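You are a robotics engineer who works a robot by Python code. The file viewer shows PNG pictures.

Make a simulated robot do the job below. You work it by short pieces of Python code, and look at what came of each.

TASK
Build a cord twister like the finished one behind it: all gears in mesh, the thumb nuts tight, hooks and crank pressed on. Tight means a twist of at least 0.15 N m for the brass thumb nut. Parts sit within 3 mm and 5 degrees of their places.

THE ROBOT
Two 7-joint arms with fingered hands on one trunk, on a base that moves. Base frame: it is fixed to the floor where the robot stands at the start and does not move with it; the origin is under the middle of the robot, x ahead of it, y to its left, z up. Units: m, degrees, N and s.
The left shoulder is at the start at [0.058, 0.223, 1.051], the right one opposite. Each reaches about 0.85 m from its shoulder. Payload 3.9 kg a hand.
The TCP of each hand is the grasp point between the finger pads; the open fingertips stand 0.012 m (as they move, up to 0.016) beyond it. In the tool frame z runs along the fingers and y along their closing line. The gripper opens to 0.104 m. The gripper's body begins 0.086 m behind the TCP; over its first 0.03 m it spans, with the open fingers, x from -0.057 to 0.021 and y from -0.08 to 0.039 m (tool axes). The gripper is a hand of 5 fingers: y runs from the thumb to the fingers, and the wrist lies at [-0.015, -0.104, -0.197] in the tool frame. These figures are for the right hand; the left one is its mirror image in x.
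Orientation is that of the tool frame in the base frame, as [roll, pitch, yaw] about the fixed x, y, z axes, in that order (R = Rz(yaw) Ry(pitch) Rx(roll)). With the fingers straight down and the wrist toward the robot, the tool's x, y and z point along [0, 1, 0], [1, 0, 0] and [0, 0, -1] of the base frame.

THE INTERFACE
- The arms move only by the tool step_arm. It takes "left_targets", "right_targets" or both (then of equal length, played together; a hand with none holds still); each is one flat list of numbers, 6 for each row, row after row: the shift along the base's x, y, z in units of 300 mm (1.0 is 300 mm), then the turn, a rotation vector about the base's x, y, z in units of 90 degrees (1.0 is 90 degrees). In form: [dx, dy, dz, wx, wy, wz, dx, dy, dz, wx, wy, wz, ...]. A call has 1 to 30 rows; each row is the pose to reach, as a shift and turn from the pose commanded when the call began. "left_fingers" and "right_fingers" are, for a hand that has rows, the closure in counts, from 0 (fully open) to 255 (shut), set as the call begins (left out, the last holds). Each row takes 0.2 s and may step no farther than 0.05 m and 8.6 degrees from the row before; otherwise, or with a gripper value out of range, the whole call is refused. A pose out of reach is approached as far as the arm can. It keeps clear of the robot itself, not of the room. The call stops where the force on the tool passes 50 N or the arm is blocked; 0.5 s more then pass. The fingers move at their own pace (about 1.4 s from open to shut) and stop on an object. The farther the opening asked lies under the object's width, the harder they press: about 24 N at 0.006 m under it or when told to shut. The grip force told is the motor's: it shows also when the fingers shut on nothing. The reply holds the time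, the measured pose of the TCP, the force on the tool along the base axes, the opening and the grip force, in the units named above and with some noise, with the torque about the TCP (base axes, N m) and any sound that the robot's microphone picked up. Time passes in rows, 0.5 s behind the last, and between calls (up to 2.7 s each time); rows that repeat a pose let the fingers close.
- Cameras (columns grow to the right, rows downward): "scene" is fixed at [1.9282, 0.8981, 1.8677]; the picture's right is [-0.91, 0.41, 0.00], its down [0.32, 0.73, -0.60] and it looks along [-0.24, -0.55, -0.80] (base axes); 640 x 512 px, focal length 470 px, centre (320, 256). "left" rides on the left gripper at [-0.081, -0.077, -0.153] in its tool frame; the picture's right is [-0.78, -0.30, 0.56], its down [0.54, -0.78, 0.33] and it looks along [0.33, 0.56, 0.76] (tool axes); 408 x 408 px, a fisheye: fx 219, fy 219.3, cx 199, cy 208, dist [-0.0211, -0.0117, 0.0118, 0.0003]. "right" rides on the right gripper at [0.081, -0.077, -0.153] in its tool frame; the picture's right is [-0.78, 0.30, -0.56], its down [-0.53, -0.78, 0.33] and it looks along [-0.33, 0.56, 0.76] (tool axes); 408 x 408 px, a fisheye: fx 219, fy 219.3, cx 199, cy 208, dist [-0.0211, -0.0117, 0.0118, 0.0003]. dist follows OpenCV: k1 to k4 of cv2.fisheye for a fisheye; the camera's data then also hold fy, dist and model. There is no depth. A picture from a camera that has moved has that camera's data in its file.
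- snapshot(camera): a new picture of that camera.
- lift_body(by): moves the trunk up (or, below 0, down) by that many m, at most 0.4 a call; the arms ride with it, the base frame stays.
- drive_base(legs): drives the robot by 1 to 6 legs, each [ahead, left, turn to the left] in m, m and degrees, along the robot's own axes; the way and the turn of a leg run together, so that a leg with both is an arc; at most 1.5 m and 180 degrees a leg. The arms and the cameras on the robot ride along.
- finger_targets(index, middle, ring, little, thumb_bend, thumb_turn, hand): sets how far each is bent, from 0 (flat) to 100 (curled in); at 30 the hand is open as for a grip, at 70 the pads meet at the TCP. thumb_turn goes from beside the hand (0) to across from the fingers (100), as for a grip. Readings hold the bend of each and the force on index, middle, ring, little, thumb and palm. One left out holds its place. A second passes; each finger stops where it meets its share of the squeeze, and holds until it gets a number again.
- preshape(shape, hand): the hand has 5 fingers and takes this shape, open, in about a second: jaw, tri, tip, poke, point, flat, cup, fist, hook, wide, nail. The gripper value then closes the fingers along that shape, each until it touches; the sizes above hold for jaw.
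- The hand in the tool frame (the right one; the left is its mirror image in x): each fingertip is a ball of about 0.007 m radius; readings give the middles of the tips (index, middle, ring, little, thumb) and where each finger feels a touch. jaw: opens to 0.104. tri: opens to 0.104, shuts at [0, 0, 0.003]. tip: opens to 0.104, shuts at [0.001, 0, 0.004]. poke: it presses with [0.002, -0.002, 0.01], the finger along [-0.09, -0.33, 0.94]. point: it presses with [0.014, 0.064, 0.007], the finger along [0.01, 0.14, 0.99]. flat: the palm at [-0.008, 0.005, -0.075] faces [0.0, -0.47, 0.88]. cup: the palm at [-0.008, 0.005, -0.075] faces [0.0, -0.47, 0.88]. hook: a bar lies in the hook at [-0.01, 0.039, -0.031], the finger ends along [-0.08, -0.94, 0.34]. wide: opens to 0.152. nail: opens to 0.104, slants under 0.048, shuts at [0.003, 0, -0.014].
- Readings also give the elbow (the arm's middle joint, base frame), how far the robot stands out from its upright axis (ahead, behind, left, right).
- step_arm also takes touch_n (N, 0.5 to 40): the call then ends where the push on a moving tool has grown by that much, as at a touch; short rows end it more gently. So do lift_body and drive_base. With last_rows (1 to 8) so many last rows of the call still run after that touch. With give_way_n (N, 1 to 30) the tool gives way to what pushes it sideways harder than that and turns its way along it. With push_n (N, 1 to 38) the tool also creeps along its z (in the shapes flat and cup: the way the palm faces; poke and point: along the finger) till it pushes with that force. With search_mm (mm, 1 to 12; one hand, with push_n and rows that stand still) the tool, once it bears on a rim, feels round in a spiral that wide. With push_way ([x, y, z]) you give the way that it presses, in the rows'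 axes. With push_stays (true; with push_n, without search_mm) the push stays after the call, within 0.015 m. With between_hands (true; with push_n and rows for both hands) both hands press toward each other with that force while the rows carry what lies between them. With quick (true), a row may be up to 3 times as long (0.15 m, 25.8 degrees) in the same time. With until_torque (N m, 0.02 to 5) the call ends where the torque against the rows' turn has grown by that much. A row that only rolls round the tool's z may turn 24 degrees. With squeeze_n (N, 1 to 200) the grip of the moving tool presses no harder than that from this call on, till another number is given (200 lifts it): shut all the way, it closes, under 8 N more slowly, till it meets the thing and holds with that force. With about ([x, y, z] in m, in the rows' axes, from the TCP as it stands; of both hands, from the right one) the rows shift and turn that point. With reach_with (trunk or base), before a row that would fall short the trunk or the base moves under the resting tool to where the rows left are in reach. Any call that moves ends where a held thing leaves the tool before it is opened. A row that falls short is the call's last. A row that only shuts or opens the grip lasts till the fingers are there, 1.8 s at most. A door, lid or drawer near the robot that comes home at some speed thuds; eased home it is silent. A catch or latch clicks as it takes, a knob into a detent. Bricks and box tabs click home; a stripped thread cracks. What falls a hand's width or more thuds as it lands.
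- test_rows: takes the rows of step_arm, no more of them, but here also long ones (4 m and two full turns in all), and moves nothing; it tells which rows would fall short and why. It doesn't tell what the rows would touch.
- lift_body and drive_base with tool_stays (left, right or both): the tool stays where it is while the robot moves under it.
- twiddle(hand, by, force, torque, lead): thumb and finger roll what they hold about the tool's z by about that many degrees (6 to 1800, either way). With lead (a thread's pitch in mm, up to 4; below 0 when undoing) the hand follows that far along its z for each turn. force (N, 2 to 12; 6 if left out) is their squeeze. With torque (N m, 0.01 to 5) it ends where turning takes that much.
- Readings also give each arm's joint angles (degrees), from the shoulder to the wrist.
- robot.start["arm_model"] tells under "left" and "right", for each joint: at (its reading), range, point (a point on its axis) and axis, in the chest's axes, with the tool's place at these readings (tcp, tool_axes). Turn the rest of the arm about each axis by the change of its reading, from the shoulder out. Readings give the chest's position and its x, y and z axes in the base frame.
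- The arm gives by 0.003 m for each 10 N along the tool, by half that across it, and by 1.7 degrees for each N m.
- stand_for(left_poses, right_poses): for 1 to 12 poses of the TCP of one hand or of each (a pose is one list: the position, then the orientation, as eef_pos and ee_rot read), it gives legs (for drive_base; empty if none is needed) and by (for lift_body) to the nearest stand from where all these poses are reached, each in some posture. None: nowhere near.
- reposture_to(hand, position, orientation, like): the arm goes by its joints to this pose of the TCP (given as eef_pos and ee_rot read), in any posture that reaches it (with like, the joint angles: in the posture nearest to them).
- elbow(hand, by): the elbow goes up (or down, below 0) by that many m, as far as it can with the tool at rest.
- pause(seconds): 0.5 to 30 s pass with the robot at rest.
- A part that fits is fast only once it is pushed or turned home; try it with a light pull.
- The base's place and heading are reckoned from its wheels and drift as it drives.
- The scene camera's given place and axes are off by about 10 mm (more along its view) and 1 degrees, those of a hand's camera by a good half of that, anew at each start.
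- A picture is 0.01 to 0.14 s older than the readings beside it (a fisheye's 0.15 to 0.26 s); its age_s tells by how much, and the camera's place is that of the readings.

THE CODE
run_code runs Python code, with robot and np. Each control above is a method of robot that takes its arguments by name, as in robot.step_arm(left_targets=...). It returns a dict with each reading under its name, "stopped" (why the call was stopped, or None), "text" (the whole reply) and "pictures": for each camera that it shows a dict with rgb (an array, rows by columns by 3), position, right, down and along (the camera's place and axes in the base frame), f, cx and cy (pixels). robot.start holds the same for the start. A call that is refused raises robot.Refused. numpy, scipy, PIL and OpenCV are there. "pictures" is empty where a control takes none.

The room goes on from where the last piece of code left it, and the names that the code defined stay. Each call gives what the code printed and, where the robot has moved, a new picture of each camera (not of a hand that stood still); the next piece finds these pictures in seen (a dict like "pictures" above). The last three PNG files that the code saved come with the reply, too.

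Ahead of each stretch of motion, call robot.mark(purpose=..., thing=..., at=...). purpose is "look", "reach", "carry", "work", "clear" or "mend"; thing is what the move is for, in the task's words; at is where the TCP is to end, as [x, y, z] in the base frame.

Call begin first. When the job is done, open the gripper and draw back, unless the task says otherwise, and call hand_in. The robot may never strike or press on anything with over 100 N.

Request:
begin()

```text
The code runs in /workdir/runs/start0.
t: 0.0
left_eef_pos: [0.4423, 0.1896, 1.1565]
left_ee_rot: [-179.9, 0.2, 90.1]
left_wrist_force: [0.0, 0.2, 0.1]
left_moment: [0.01, 0.01, -0.01]
left_opening: 0.1035
left_grasp_force: 0.1
left_shape: jaw
left_bend: [30.0, 30.0, 30.0, 30.0, 30.0, 97.0]
left_finger forces: [0.0, 0.1, 0.1, 0.0, 0.0, 0.0]
left_fingertips: [[-0.0065, 0.0585, 0.0028], [0.0113, 0.059, 0.0046], [0.0287, 0.0601, 0.0003], [0.0425, 0.0564, -0.0193], [-0.0002, -0.0582, 0.0012]]
left_joint angles: [122.4, 42.0, -56.9, 105.6, 85.6, -115.3, 59.6]
left_elbow: [0.2883, 0.4297, 1.1602]
right_eef_pos: [0.5136, -0.1682, 1.1059]
right_ee_rot: [-179.9, -0.1, 90.0]
right_wrist_force: [-0.5, 0.3, 0.6]
right_moment: [0.01, 0.03, -0.04]
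right_opening: 0.1036
right_grasp_force: 0.0
right_shape: jaw
right_bend: [30.0, 30.0, 30.0, 30.0, 30.0, 97.0]
right_finger forces: [0.2, 0.0, 0.0, 0.0, 0.1, 0.1]
right_fingertips: [[0.0062, 0.0579, 0.0036], [-0.011, 0.0589, 0.0039], [-0.0274, 0.0589, -0.0001], [-0.0429, 0.057, -0.0189], [0.0002, -0.0589, 0.0013]]
right_joint angles: [110.0, 36.1, -54.5, 100.6, -108.8, 111.4, -125.8]
right_elbow: [0.3256, -0.4024, 1.1111]
trunk travel left (down, up): [-0.175, 0.216]
robot x, y, heading: [-0.0017, 0.0021, 0.1]
stands out: [0.59, 0.423, 0.508, 0.481]
chest position: [0.02, 0.0014, 1.0566]
chest axes: [[0.9857, 0.0, -0.1685], [0.0, 1.0, -0.0001], [0.1685, 0.0001, 0.9857]]
at 0 s; pictures: scene, right, left
```

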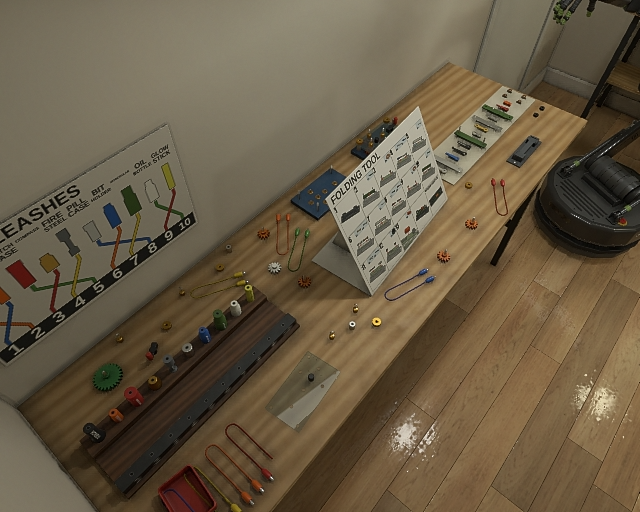

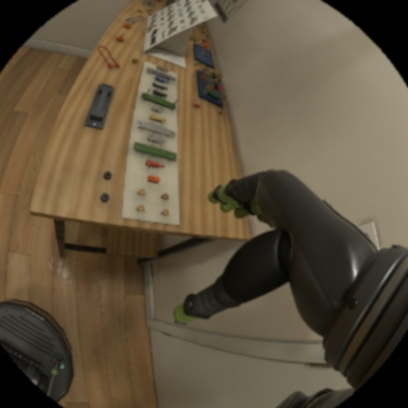

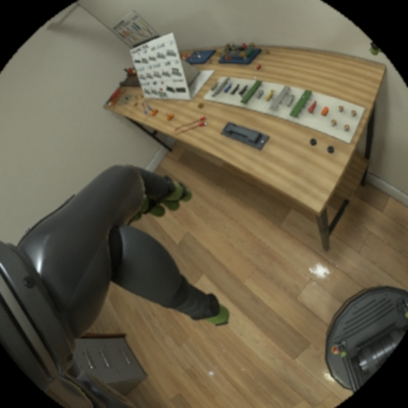

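```python
from PIL import Image
import cv2, json
print(robot.start.keys())
P=robot.start['pictures']
for k,v in P.items():
    print(k,{a:(b if a!='rgb' else b.shape) for a,b in v.items()})
def crop(pic,x0,y0,x1,y1,s,name):
    im=pic['rgb'][y0:y1,x0:x1]
    im=cv2.resize(im,None,fx=s,fy=s,interpolation=cv2.INTER_CUBIC)
    Image.fromarray(im).save(name)
crop(P['scene'],240,90,460,300,5,'a.png')
crop(P['scene'],80,210,420,420,4,'b.png')
crop(P['scene'],380,60,600,290,5,'c.png')
print(robot.start['arm_model'])
```

```text
dict_keys(['stopped', 'text', 't', 'left_eef_pos', 'left_ee_rot', 'left_wrist_force', 'left_moment', 'left_opening', 'left_grasp_force', 'left_shape', 'left_bend', 'left_finger forces', 'left_fingertips', 'left_joint angles', 'left_elbow', 'right_eef_pos', 'right_ee_rot', 'right_wrist_force', 'right_moment', 'right_opening', 'right_grasp_force', 'right_shape', 'right_bend', 'right_finger forces', 'right_fingertips', 'right_joint angles', 'right_elbow', 'trunk travel left (down, up)', 'robot x, y, heading', 'stands out', 'chest position', 'chest axes', 'pictures', 'arm_model'])
scene {'position': array([1.9282, 0.8981, 1.8677]), 'right': array([-0.914 ,  0.4057,  0.    ]), 'down': array([ 0.3233,  0.7286, -0.6039]), 'along': array([-0.245 , -0.5519, -0.7971]), 'f': 470.0, 'cx': 320.0, 'cy': 256.0, 'age_s': 0.062, 'rgb': (512, 640, 3)}
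right {'position': array([ 0.4388, -0.0871,  1.2581]), 'right': array([ 0.2961, -0.7763,  0.5565]), 'down': array([-0.7768, -0.5347, -0.3328]), 'along': array([ 0.5559, -0.3337, -0.7613]), 'f': 219.0, 'cx': 199.0, 'cy': 208.0, 'fy': 219.3, 'dist': array([-0.0211, -0.0117,  0.0118,  0.0003]), 'model': 'fisheye', 'age_s': 0.218, 'rgb': (408, 408, 3)}
left {'position': array([0.3675, 0.1073, 1.3105]), 'right': array([-0.2966, -0.7769, -0.5554]), 'down': array([-0.7782,  0.5337, -0.331 ]), 'along': array([ 0.5536,  0.334 , -0.7629]), 'f': 219.0, 'cx': 199.0, 'cy': 208.0, 'fy': 219.3, 'dist': array([-0.0211, -0.0117,  0.0118,  0.0003]), 'model': 'fisheye', 'age_s': 0.182, 'rgb': (408, 408, 3)}
{'left': {'at': [122.4, 42.03, -56.88, 105.64, 85.57, -115.26, 59.61], 'range': [[-66.0, 170.0], [-23.0, 147.0], [-147.0, 147.0], [2.0, 144.0], [-164.0, 164.0], [-115.0, 115.0], [-172.0, 172.0]], 'point': [[0.0378, 0.1534, 0.0004], [0.0378, 0.2229, 0.0004], [0.0993, 0.2887, 0.0397], [0.2466, 0.4298, 0.1465], [0.2599, 0.3639, 0.2189], [0.2607, 0.2035, 0.3477], [0.3007, 0.2035, 0.3099]], 'axis': [[0.0, -1.0, -0.0001], [-0.5376, -0.0001, 0.8432], [-0.6263, -0.6694, -0.3994], [0.7587, -0.4058, -0.5096], [-0.0037, 0.7796, -0.6262], [-0.5909, -0.5069, -0.6276], [-0.728, -0.0002, 0.6855]], 'slides': [False, False, False, False, False, False, False], 'tcp': [0.397, 0.1885, 0.1709], 'tool_axes': [[-0.0009, 1.0, -0.0008], [0.9856, 0.0011, 0.1689], [0.1689, -0.0006, -0.9856]]}, 'right': {'at': [110.04, 36.07, -54.52, 100.56, -108.8, 111.43, -125.8], 'range': [[-66.0, 170.0], [-23.0, 147.0], [-147.0, 147.0], [2.0, 144.0], [-164.0, 164.0], [-115.0, 115.0], [-172.0, 172.0]], 'point': [[0.0378, -0.1537, 0.0003], [0.0378, -0.2232, 0.0003], [0.1124, -0.2811, 0.0277], [0.2914, -0.4029, 0.1058], [0.3175,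 -0.339, 0.1765], [0.3395, -0.1838, 0.3096], [0.3796, -0.1838, 0.2719]], 'axis': [[0.0, -1.0, -0.0001], [0.3446, 0.0001, -0.9387], [0.7588, -0.5888, 0.2785], [-0.6014, -0.4693, 0.6466], [0.1068, 0.7548, 0.6472], [-0.5556, 0.5851, -0.5907], [0.7285, 0.0002, -0.685]], 'slides': [False, False, False, False, False, False, False], 'tcp': [0.4759, -0.1688, 0.1329], 'tool_axes': [[0.0, 1.0, 0.0003], [0.9855, 0.0, 0.1696], [0.1696, 0.0003, -0.9855]]}}
at 0 s; pictures: a.png, b.png, c.png
```

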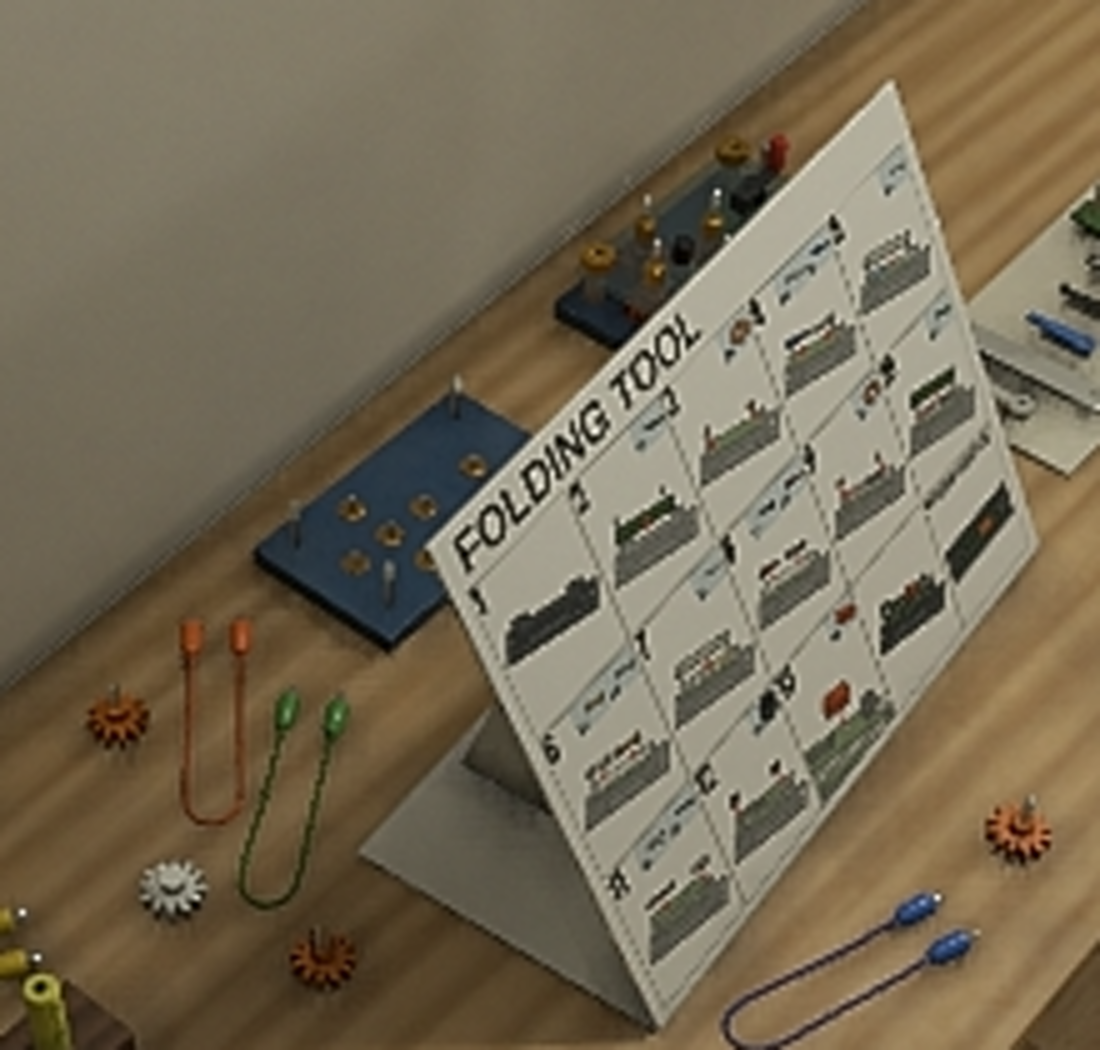

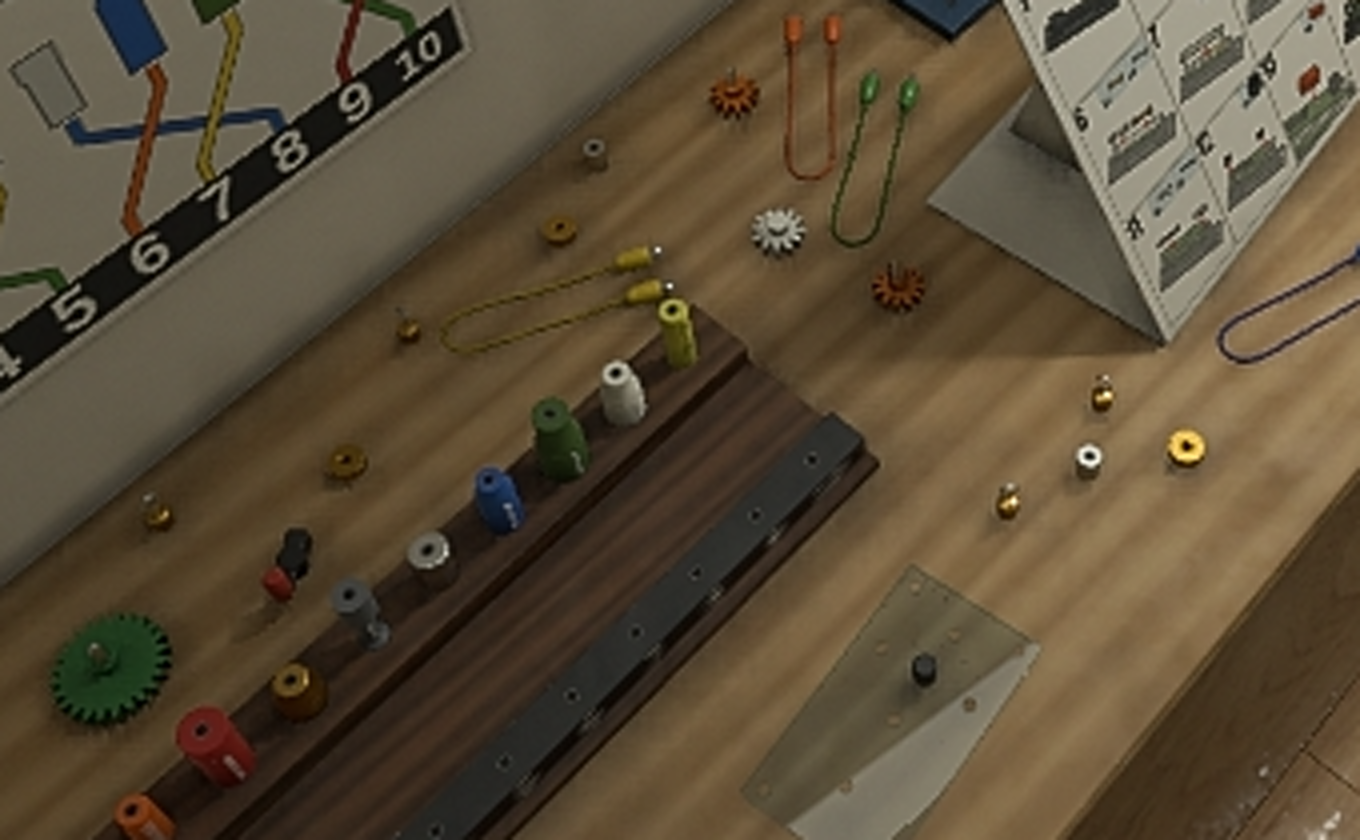

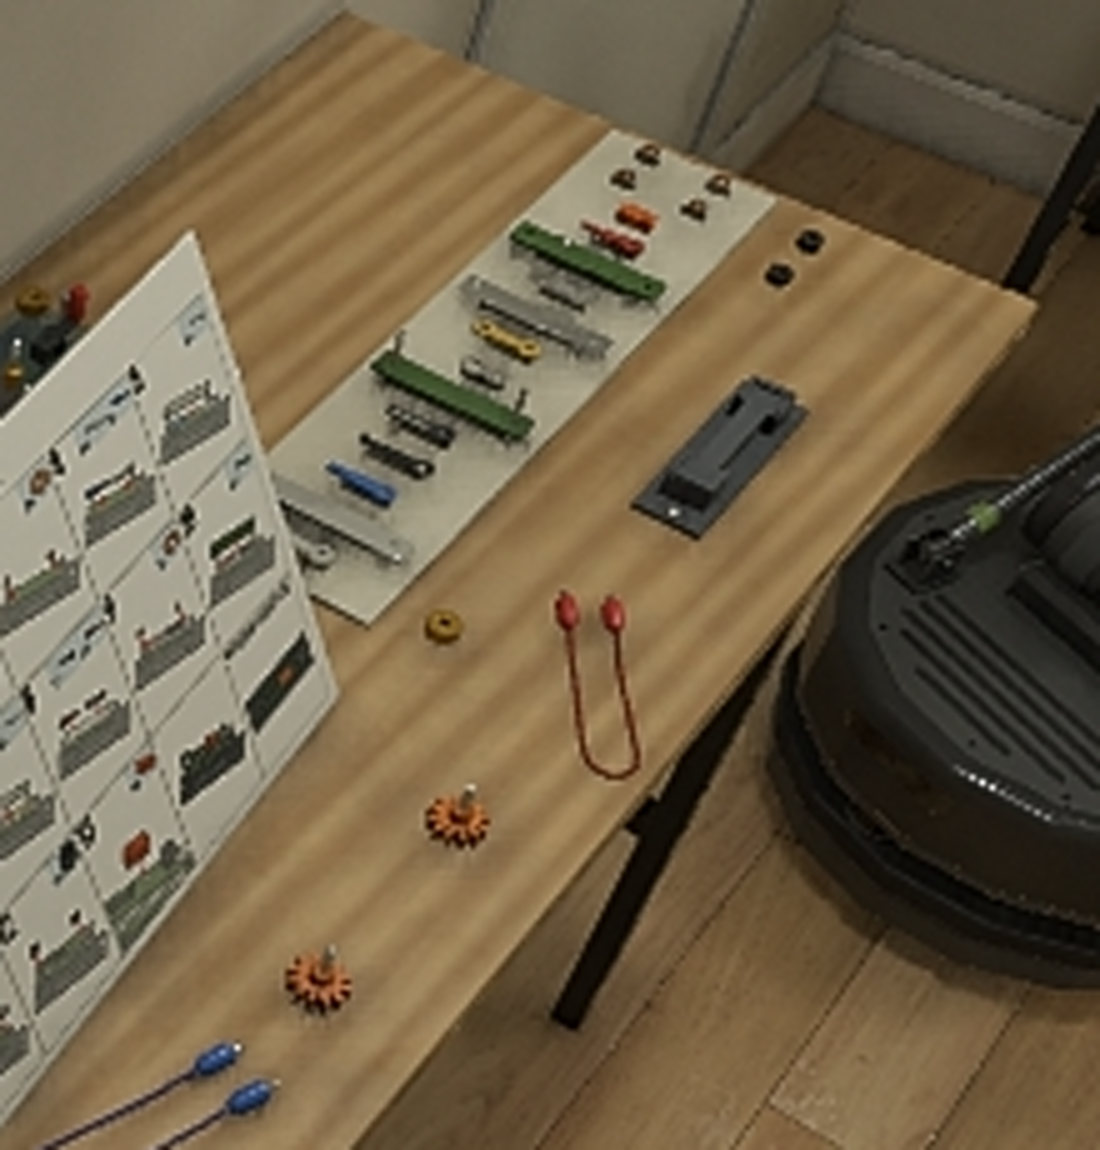

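```python
from scipy.spatial.transform import Rotation as Rot
from scipy.optimize import least_squares
def camR(p): return np.stack([p['right'],p['down'],p['along']],1)
def proj(p,X):
    X=np.asarray(X,float); c=(X-p['position'])@camR(p)
    if p.get('model')=='fisheye':
        r=np.hypot(c[...,0],c[...,1]); th=np.arctan2(r,c[...,2]); k=p['dist']
        td=th*(1+k[0]*th**2+k[1]*th**4+k[2]*th**6+k[3]*th**8)
        s=td/np.maximum(r,1e-12)
        return np.stack([p['f']*c[...,0]*s+p['cx'],p['fy']*c[...,1]*s+p['cy']],-1)
    return np.stack([p['f']*c[...,0]/c[...,2]+p['cx'],p['f']*c[...,1]/c[...,2]+p['cy']],-1)
def ray(p,uv):
    uv=np.asarray(uv,float)
    if p.get('model')=='fisheye':
        x=(uv[...,0]-p['cx'])/p['f']; y=(uv[...,1]-p['cy'])/p['fy']; td=np.hypot(x,y); th=td.copy(); k=p['dist']
        for _ in range(20): th=td/(1+k[0]*th**2+k[1]*th**4+k[2]*th**6+k[3]*th**8)
        s=np.sin(th)/np.maximum(td,1e-12)
        c=np.stack([x*s,y*s,np.cos(th)],-1)
    else:
        c=np.stack([(uv[...,0]-p['cx'])/p['f'],(uv[...,1]-p['cy'])/p['f'],np.ones(uv.shape[:-1])],-1)
        c/=np.linalg.norm(c,axis=-1,keepdims=True)
    return c@camR(p).T
def onz(p,uv,z):
    d=ray(p,uv); t=(z-p['position'][2])/d[...,2]
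    return p['position']+d*t[...,None] if d.ndim>1 else p['position']+d*t
def tri(obs):
    A=np.zeros((3,3));b=np.zeros(3)
    for p,uv in obs:
        d=ray(p,uv);M=np.eye(3)-np.outer(d,d);A+=M;b+=M@p['position']
    X=np.linalg.solve(A,b)
    return X,[np.round(proj(p,X)-np.array(uv),1) for p,uv in obs]
def avg(cam,n=8):
    ims=[]
    for i in range(n):
        r=robot.snapshot(camera=cam); p=r['pictures'][cam]; ims.append(p['rgb'].astype(np.float32))
    p=dict(p); p['rgb']=np.clip(np.mean(ims,0),0,255).astype(np.uint8); p['rgbf']=np.mean(ims,0)
    return p
r=robot.snapshot(camera='scene'); print(r.keys(), r['text'])
S0=avg('scene',12); R0=avg('right',6); L0=avg('left',6)
print(robot.snapshot(camera='scene')['text'][:100])
crop(R0,20,0,260,260,5,'a.png'); crop(L0,90,10,400,260,4,'b.png')
crop(S0,280,100,420,230,9,'c.png')
```

```text
dict_keys(['stopped', 'text', 'taken', 'pictures']) taken
taken
at 0 s; pictures: a.png, b.png, c.png
```

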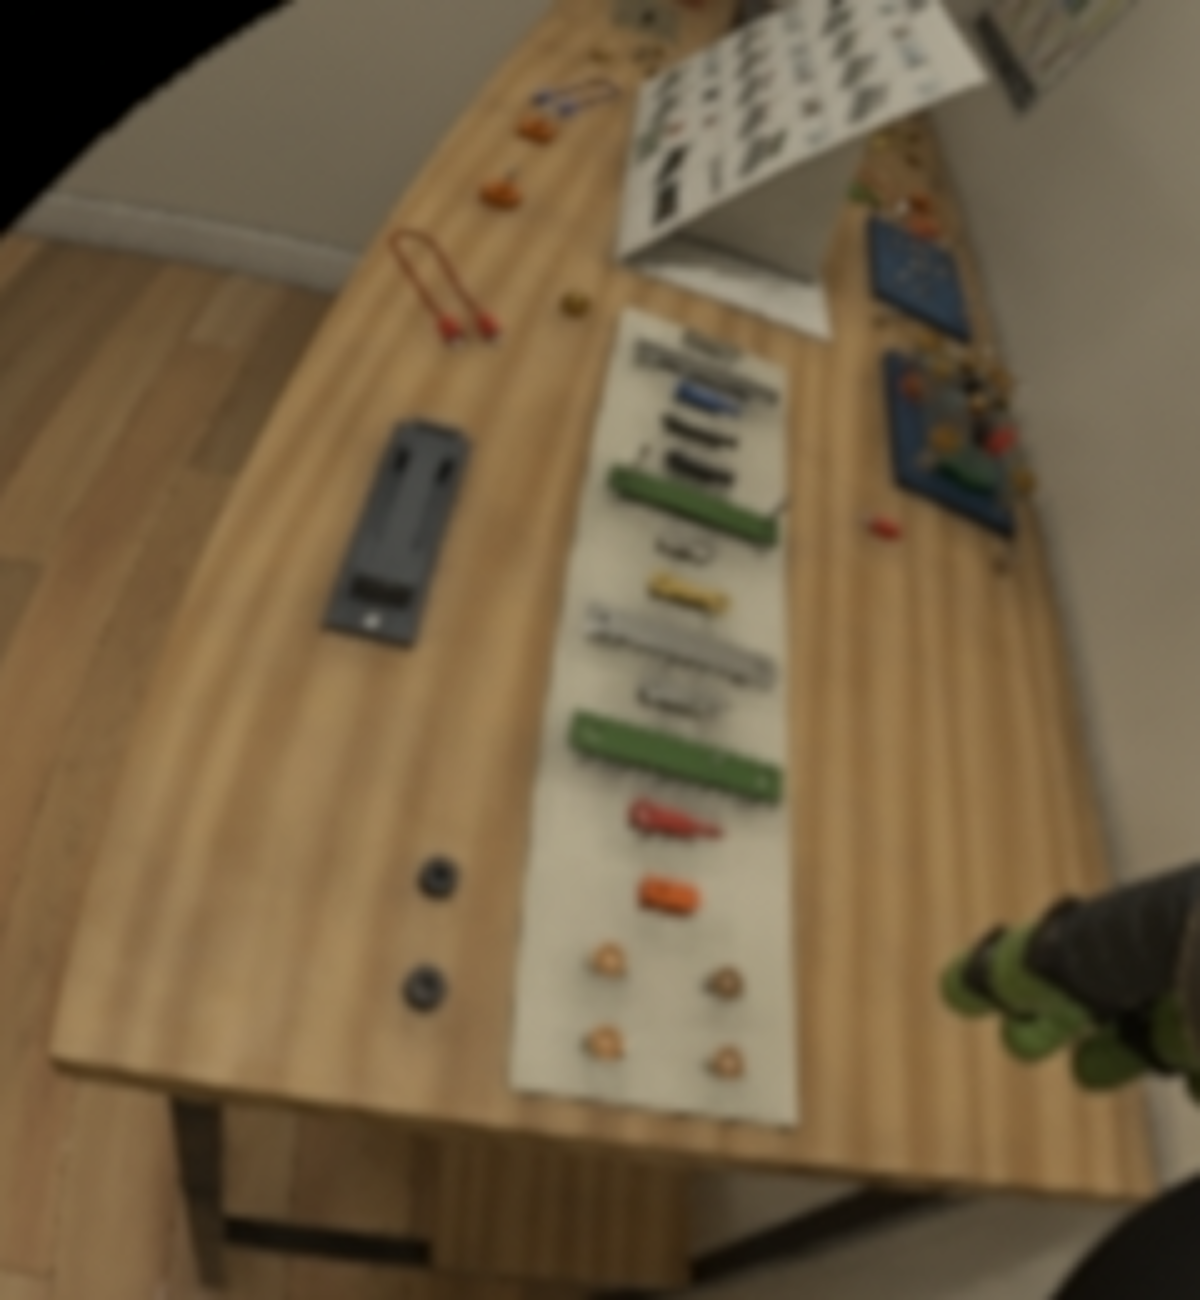

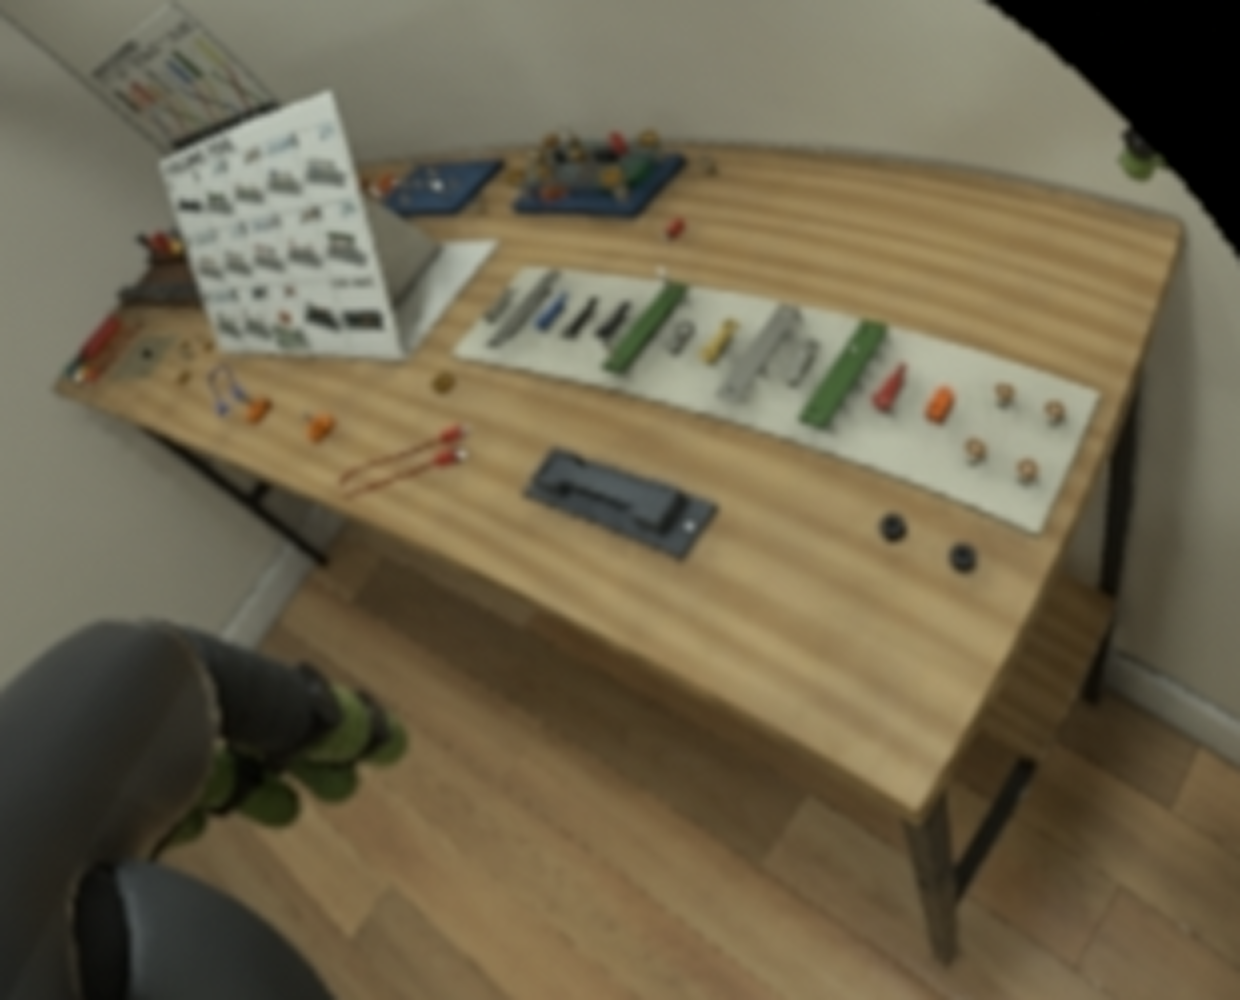

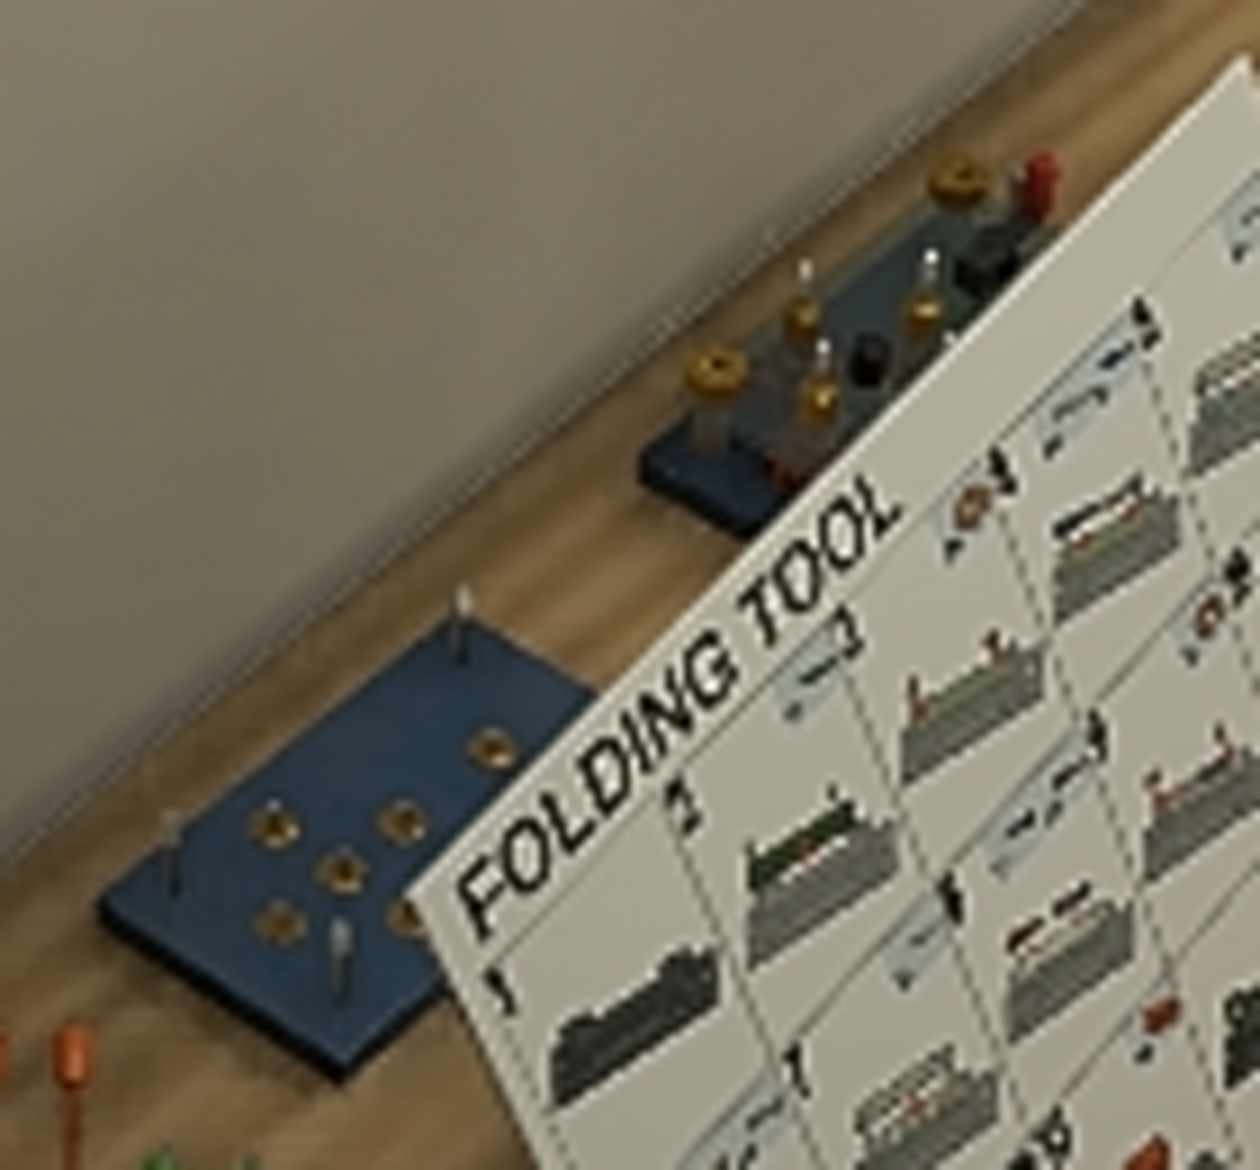

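```python
def uc(x,y,x0,y0,s): return ((x+.5)/s-.5+x0,(y+.5)/s-.5+y0)
sc=lambda x,y:uc(x,y,380,60,5); rc=lambda x,y:uc(x,y,20,0,5); lc=lambda x,y:uc(x,y,90,10,4)
pts={'corner':[(S0,sc(1035,298)),(R0,rc(52,1055)),(L0,lc(918,808))],
'corner2':[(S0,sc(345,10)),(R0,rc(1160,1192)),(L0,lc(1183,220))],
'mat1':[(S0,sc(776,200)),(R0,rc(511,1087)),(L0,lc(1038,530))],
'mat2':[(S0,sc(612,130)),(R0,rc(797,1125)),(L0,lc(1100,395))],
'mat3':[(S0,sc(367,625)),(R0,rc(625,310)),(L0,lc(455,352))],
'nut':[(S0,sc(443,624)),(R0,rc(574,304)),(L0,lc(444,382))],
'blk1':[(S0,sc(810,238)),(R0,rc(424,988)),(L0,lc(963,558))],
'blk2':[(S0,sc(779,273)),(R0,rc(437,877)),(L0,lc(892,527))],
'signtop1':[(S0,sc(190,230)),(R0,rc(988,78)),(L0,lc(331,91))],
'signbot1':[(S0,sc(338,692)),(R0,rc(617,258)),(L0,lc(405,357))],
'signtop2':[(S0,uc(408,890,280,100,9)),(L0,lc(160,160))],
'gear1':[(S0,sc(457,820)),(R0,rc(500,194)),(L0,lc(320,428))],
'gear2':[(S0,sc(319,982)),(R0,rc(537,130)),(L0,lc(258,408))],
}
for k,o in pts.items():
    X,e=tri(o); print(k,np.round(X,4),e)
```

```text
corner [0.5195 0.0409 0.851 ] [array([4.6, 2.3]), array([ 3. , -0.2]), array([ 2.7, -4.4])]
corner2 [ 0.7615 -0.4688  0.8443] [array([1. , 3.2]), array([2.6, 1.2]), array([-0.6, -1.7])]
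mat1 [ 0.615  -0.1234  0.85  ] [array([2.9, 2.9]), array([3.9, 0.2]), array([ 0.9, -2.4])]
mat2 [ 0.6714 -0.2434  0.8479] [array([2.1, 3.4]), array([3.2, 0.8]), array([ 0.3, -2.7])]
mat3 [1.1303 0.121  0.8513] [array([2.6, 2.5]), array([2.2, 0.1]), array([ 0.3, -0.7])]
nut [1.0911 0.145  0.8564] [array([3.2, 2.9]), array([2.2, 0.1]), array([ 0.6, -1.2])]
blk1 [ 0.628  -0.0713  0.8547] [array([3.4, 3.1]), array([3.5, 0.1]), array([ 1.4, -3.3])]
blk2 [ 0.6741 -0.0491  0.8545] [array([3.3, 3. ]), array([ 3.4, -0.1]), array([ 1.4, -2.8])]
signtop1 [1.2605 0.0371 1.1145] [array([1.4, 3.1]), array([1.4, 0.2]), array([-0.2, -0.9])]
signbot1 [1.1807 0.1647 0.8553] [array([2.7, 2.5]), array([1.8, 0.4]), array([ 0.1, -0.9])]
signtop2 [1.6229 0.2401 1.1164] [array([0.6, 1.2]), array([ 0.1, -0.5])]
gear1 [1.1738 0.2786 0.8561] [array([3.5, 2.6]), array([1.8, 0. ]), array([ 0.7, -1.1])]
gear2 [1.31   0.3427 0.8567] [array([2.9, 2.2]), array([1.6, 0.1]), array([ 0.4, -0.5])]
at 0 s; pictures: none, as the robot has not moved
```

```python
def adj(p,d):
    q=dict(p); R=camR(p); R2=R@Rot.from_rotvec(d[3:]).as_matrix()
    q['position']=p['position']+R@d[:3]; q['right'],q['down'],q['along']=R2.T
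    return q
keys=list(pts); cams={id(S0):0,id(R0):1,id(L0):2}
flat=['corner','corner2','mat1','mat2','mat3']
def res(x):
    d=x[:18].reshape(3,6); X=x[19:].reshape(-1,3); zt=x[18]; out=[]
    C=[adj(S0,d[0]),adj(R0,d[1]),adj(L0,d[2])]
    for k,Xk in zip(keys,X):
        for p,uv in pts[k]: out+=list((proj(C[cams[id(p)]],Xk)-uv)/0.5)
        if k in flat: out.append((Xk[2]-zt)/0.001)
    out+=list(d[0]/np.array([.008,.008,.015,.012,.012,.012]))
    for i in (1,2): out+=list(d[i]/np.array([.004,.004,.006,.007,.007,.007]))
    return np.array(out)
x0=np.r_[np.zeros(18),0.85,np.concatenate([tri(pts[k])[0] for k in keys])]
s=least_squares(res,x0); d=s.x[:18].reshape(3,6)
print(np.round(d,4),s.x[18],s.cost)
for k,X in zip(keys,s.x[19:].reshape(-1,3)): print(k,np.round(X,4))
S1=adj(S0,d[0]); dS,dR,dL=d; ZT=s.x[18]
c1=onz(S1,sc(1035,298),ZT); c2=onz(S1,sc(345,10),ZT); e=onz(S1,(272,511),ZT); w=onz(S1,(20,405),ZT)
print(c1,c2,e,w, np.degrees(np.arctan2(*(e-c1)[[1,0]])), np.degrees(np.arctan2(*(w-c2)[[1,0]])), np.degrees(np.arctan2(*(c1-c2)[[1,0]])))
```

```text
[[-0.0003 -0.0007 -0.0057 -0.0072  0.0097  0.0048]
 [-0.0013 -0.0018 -0.0032 -0.003  -0.0001  0.0025]
 [ 0.0028 -0.0006  0.0001 -0.0024 -0.003  -0.005 ]] 0.8518664338400753 7.767383465865411
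corner [0.5153 0.0496 0.8513]
corner2 [ 0.7521 -0.451   0.8516]
mat1 [ 0.6095 -0.114   0.8524]
mat2 [ 0.6646 -0.2319  0.8523]
mat3 [1.1244 0.1274 0.8517]
nut [1.0857 0.1512 0.8567]
blk1 [ 0.6225 -0.0624  0.8569]
blk2 [ 0.6684 -0.0406  0.8565]
signtop1 [1.2501 0.0412 1.1144]
signbot1 [1.1754 0.1708 0.8554]
signtop2 [1.6163 0.2475 1.1154]
gear1 [1.1702 0.2848 0.856 ]
gear2 [1.3068 0.3492 0.8564]
[0.51813808 0.05044014 0.85186643] [ 0.75349169 -0.45032337  0.85186643] [1.94797633 0.7296807  0.85186643] [2.37513034 0.30950655 0.85186643] 25.40992162158555 25.105761841439843 115.17303355833631
at 0 s; pictures: none, as the robot has not moved
```

```python
TH=np.radians(25.2); U=np.array([np.cos(TH),np.sin(TH),0]); V=np.array([np.sin(TH),-np.cos(TH),0]); O=np.array([0.5165,0.050,0])
# table coords: u along the front edge, v from the front edge to the wall
def T2B(u,v,z): return O+U*u+V*v+np.array([0,0,z])
def B2T(X): X=np.asarray(X); return np.array([(X-O)@U,(X-O)@V,X[...,2]]).T
def topview(p,u0,u1,v0,v1,z,ppm,name=None,grid=0.1):
    # as seen by a person at the front edge: wall at top, u grows to the left
    us=np.arange(u1,u0,-1/ppm); vs=np.arange(v1,v0,-1/ppm); UU,VV=np.meshgrid(us,vs)
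    X=O+UU[...,None]*U+VV[...,None]*V+np.array([0,0,z]); uv=proj(p,X).astype(np.float32)
    im=cv2.remap(p['rgb'],uv[...,0],uv[...,1],cv2.INTER_CUBIC).copy()
    if grid:
        for u in np.arange(np.ceil(u0/grid)*grid,u1,grid):
            x=int(round((u1-u)*ppm)); cv2.line(im,(x,0),(x,10),(255,255,0),1); cv2.putText(im,'%.2f'%u,(x-14,22),0,0.4,(255,255,0),1)
            for v in np.arange(np.ceil(v0/grid)*grid,v1,grid):
                y=int(round((v1-v)*ppm)); cv2.drawMarker(im,(x,y),(0,255,255),cv2.MARKER_CROSS,5,1)
        for v in np.arange(np.ceil(v0/grid)*grid,v1,grid):
            y=int(round((v1-v)*ppm)); cv2.putText(im,'%.2f'%v,(2,y+4),0,0.4,(255,255,0),1)
    if name: Image.fromarray(im).save(name)
    return im
topview(S1,-0.05,1.15,-0.05,0.62,ZT,1200,'a.png'); topview(S1,0.85,1.95,-0.05,0.62,ZT,1300,'b.png')
topview(adj(R0,dR),0,1.15,-0.05,0.62,ZT,1200,'c.png')
print(B2T([0,0,0]))
for k,X in zip(keys,s.x[19:].reshape(-1,3)): print(k,np.round(B2T(X),4))
```

```text
[-0.48863214 -0.17467365  0.        ]
corner [-1.300e-03 -2.000e-04  8.513e-01]
corner2 [-1.000e-04  5.537e-01  8.516e-01]
mat1 [0.0144 0.188  0.8524]
mat2 [0.014  0.3181 0.8523]
mat3 [0.583  0.1888 0.8517]
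nut [0.5582 0.1508 0.8567]
blk1 [0.0481 0.1468 0.8569]
blk2 [0.0989 0.1466 0.8565]
signtop1 [0.6601 0.3203 1.1144]
signbot1 [0.6476 0.1712 0.8554]
signtop2 [1.0792 0.2896 1.1154]
gear1 [0.6915 0.0658 0.856 ]
gear2 [0.8425 0.0658 0.8564]
at 0 s; pictures: a.png, b.png, c.png
```

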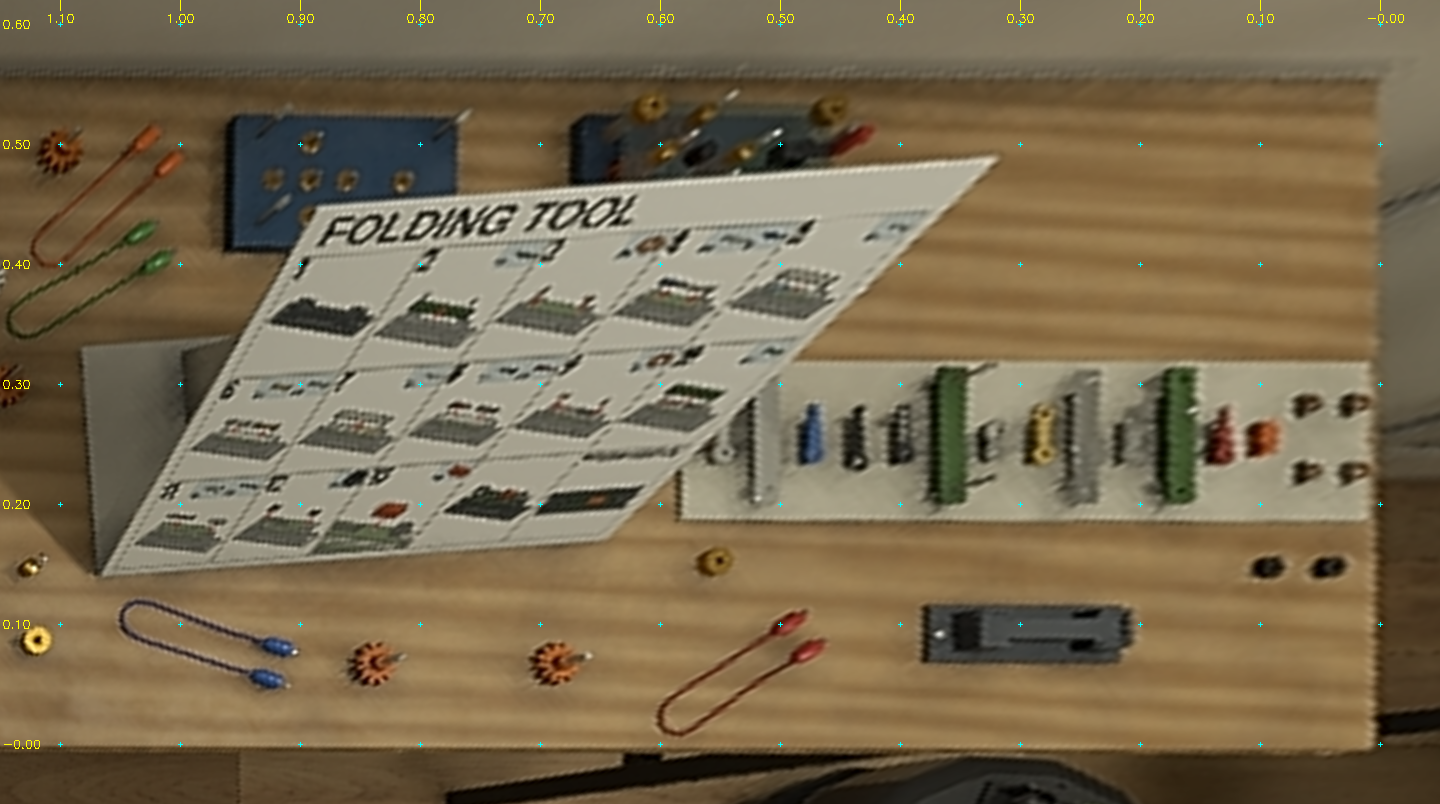

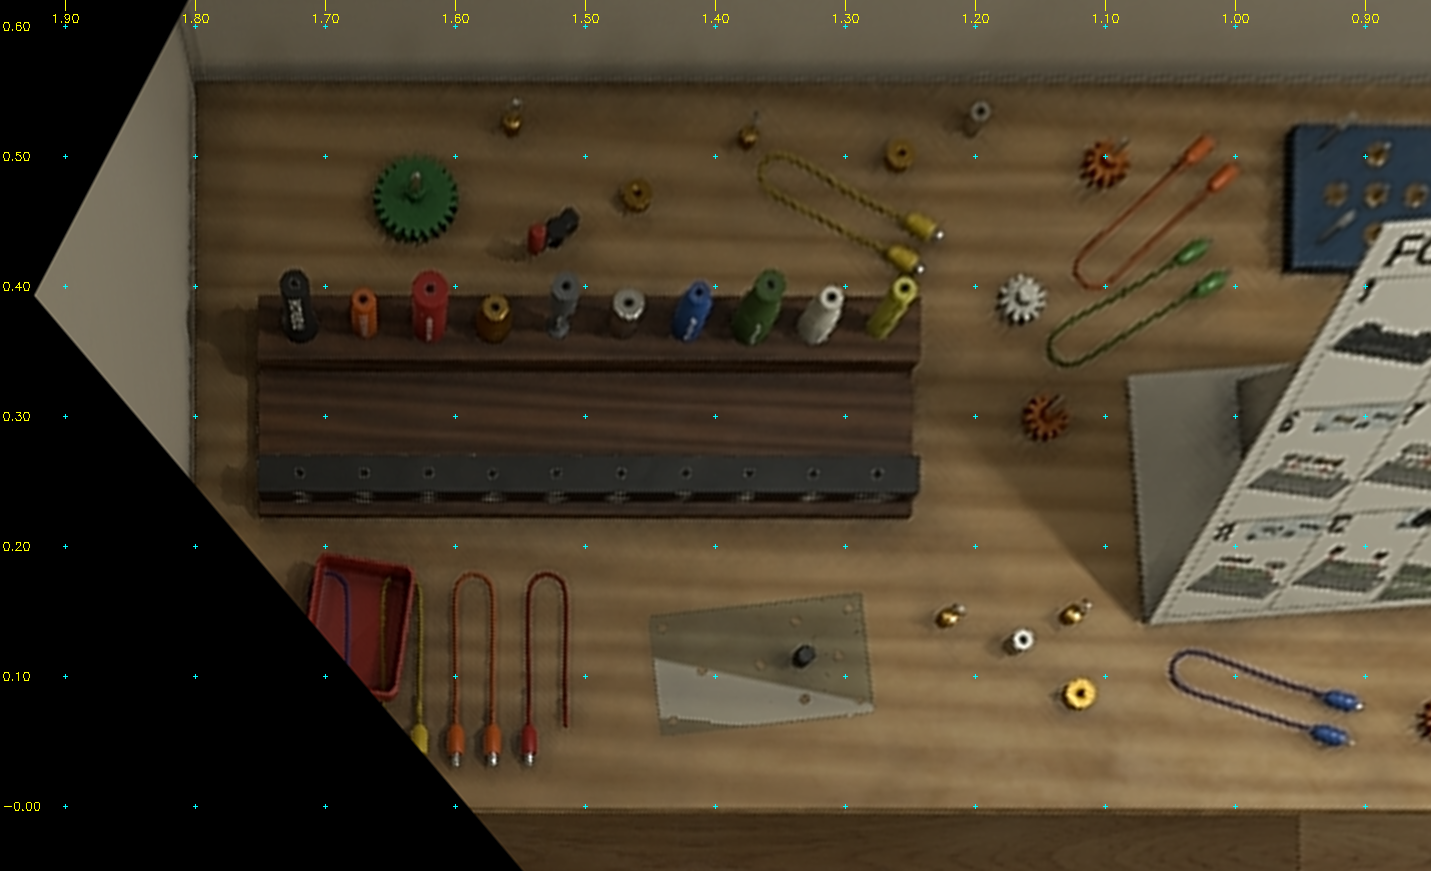

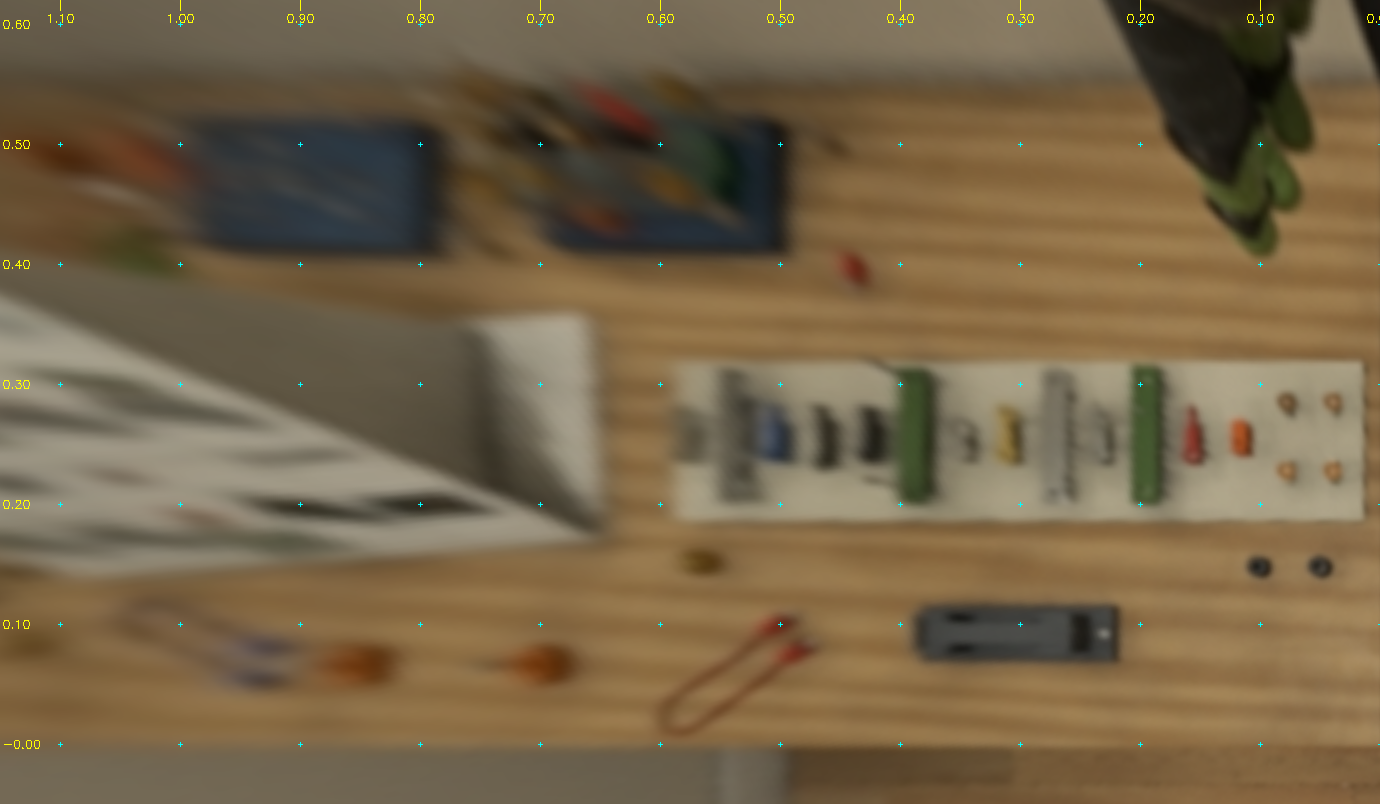

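```python
import os
print(os.cpu_count())
def gam(im,g=0.6): return (255*(im/255.)**g).astype(np.uint8)
q=dict(S0); q['rgb']=gam(S0['rgb'])
crop(q,470,0,640,280,5,'a.png')
q=dict(L0); q['rgb']=gam(L0['rgb'])
crop(q,90,100,408,408,4,'b.png')
q=dict(R0); q['rgb']=gam(R0['rgb'])
crop(q,0,170,270,408,4,'c.png')
```

```text
2
at 0 s; pictures: a.png, b.png, c.png
```

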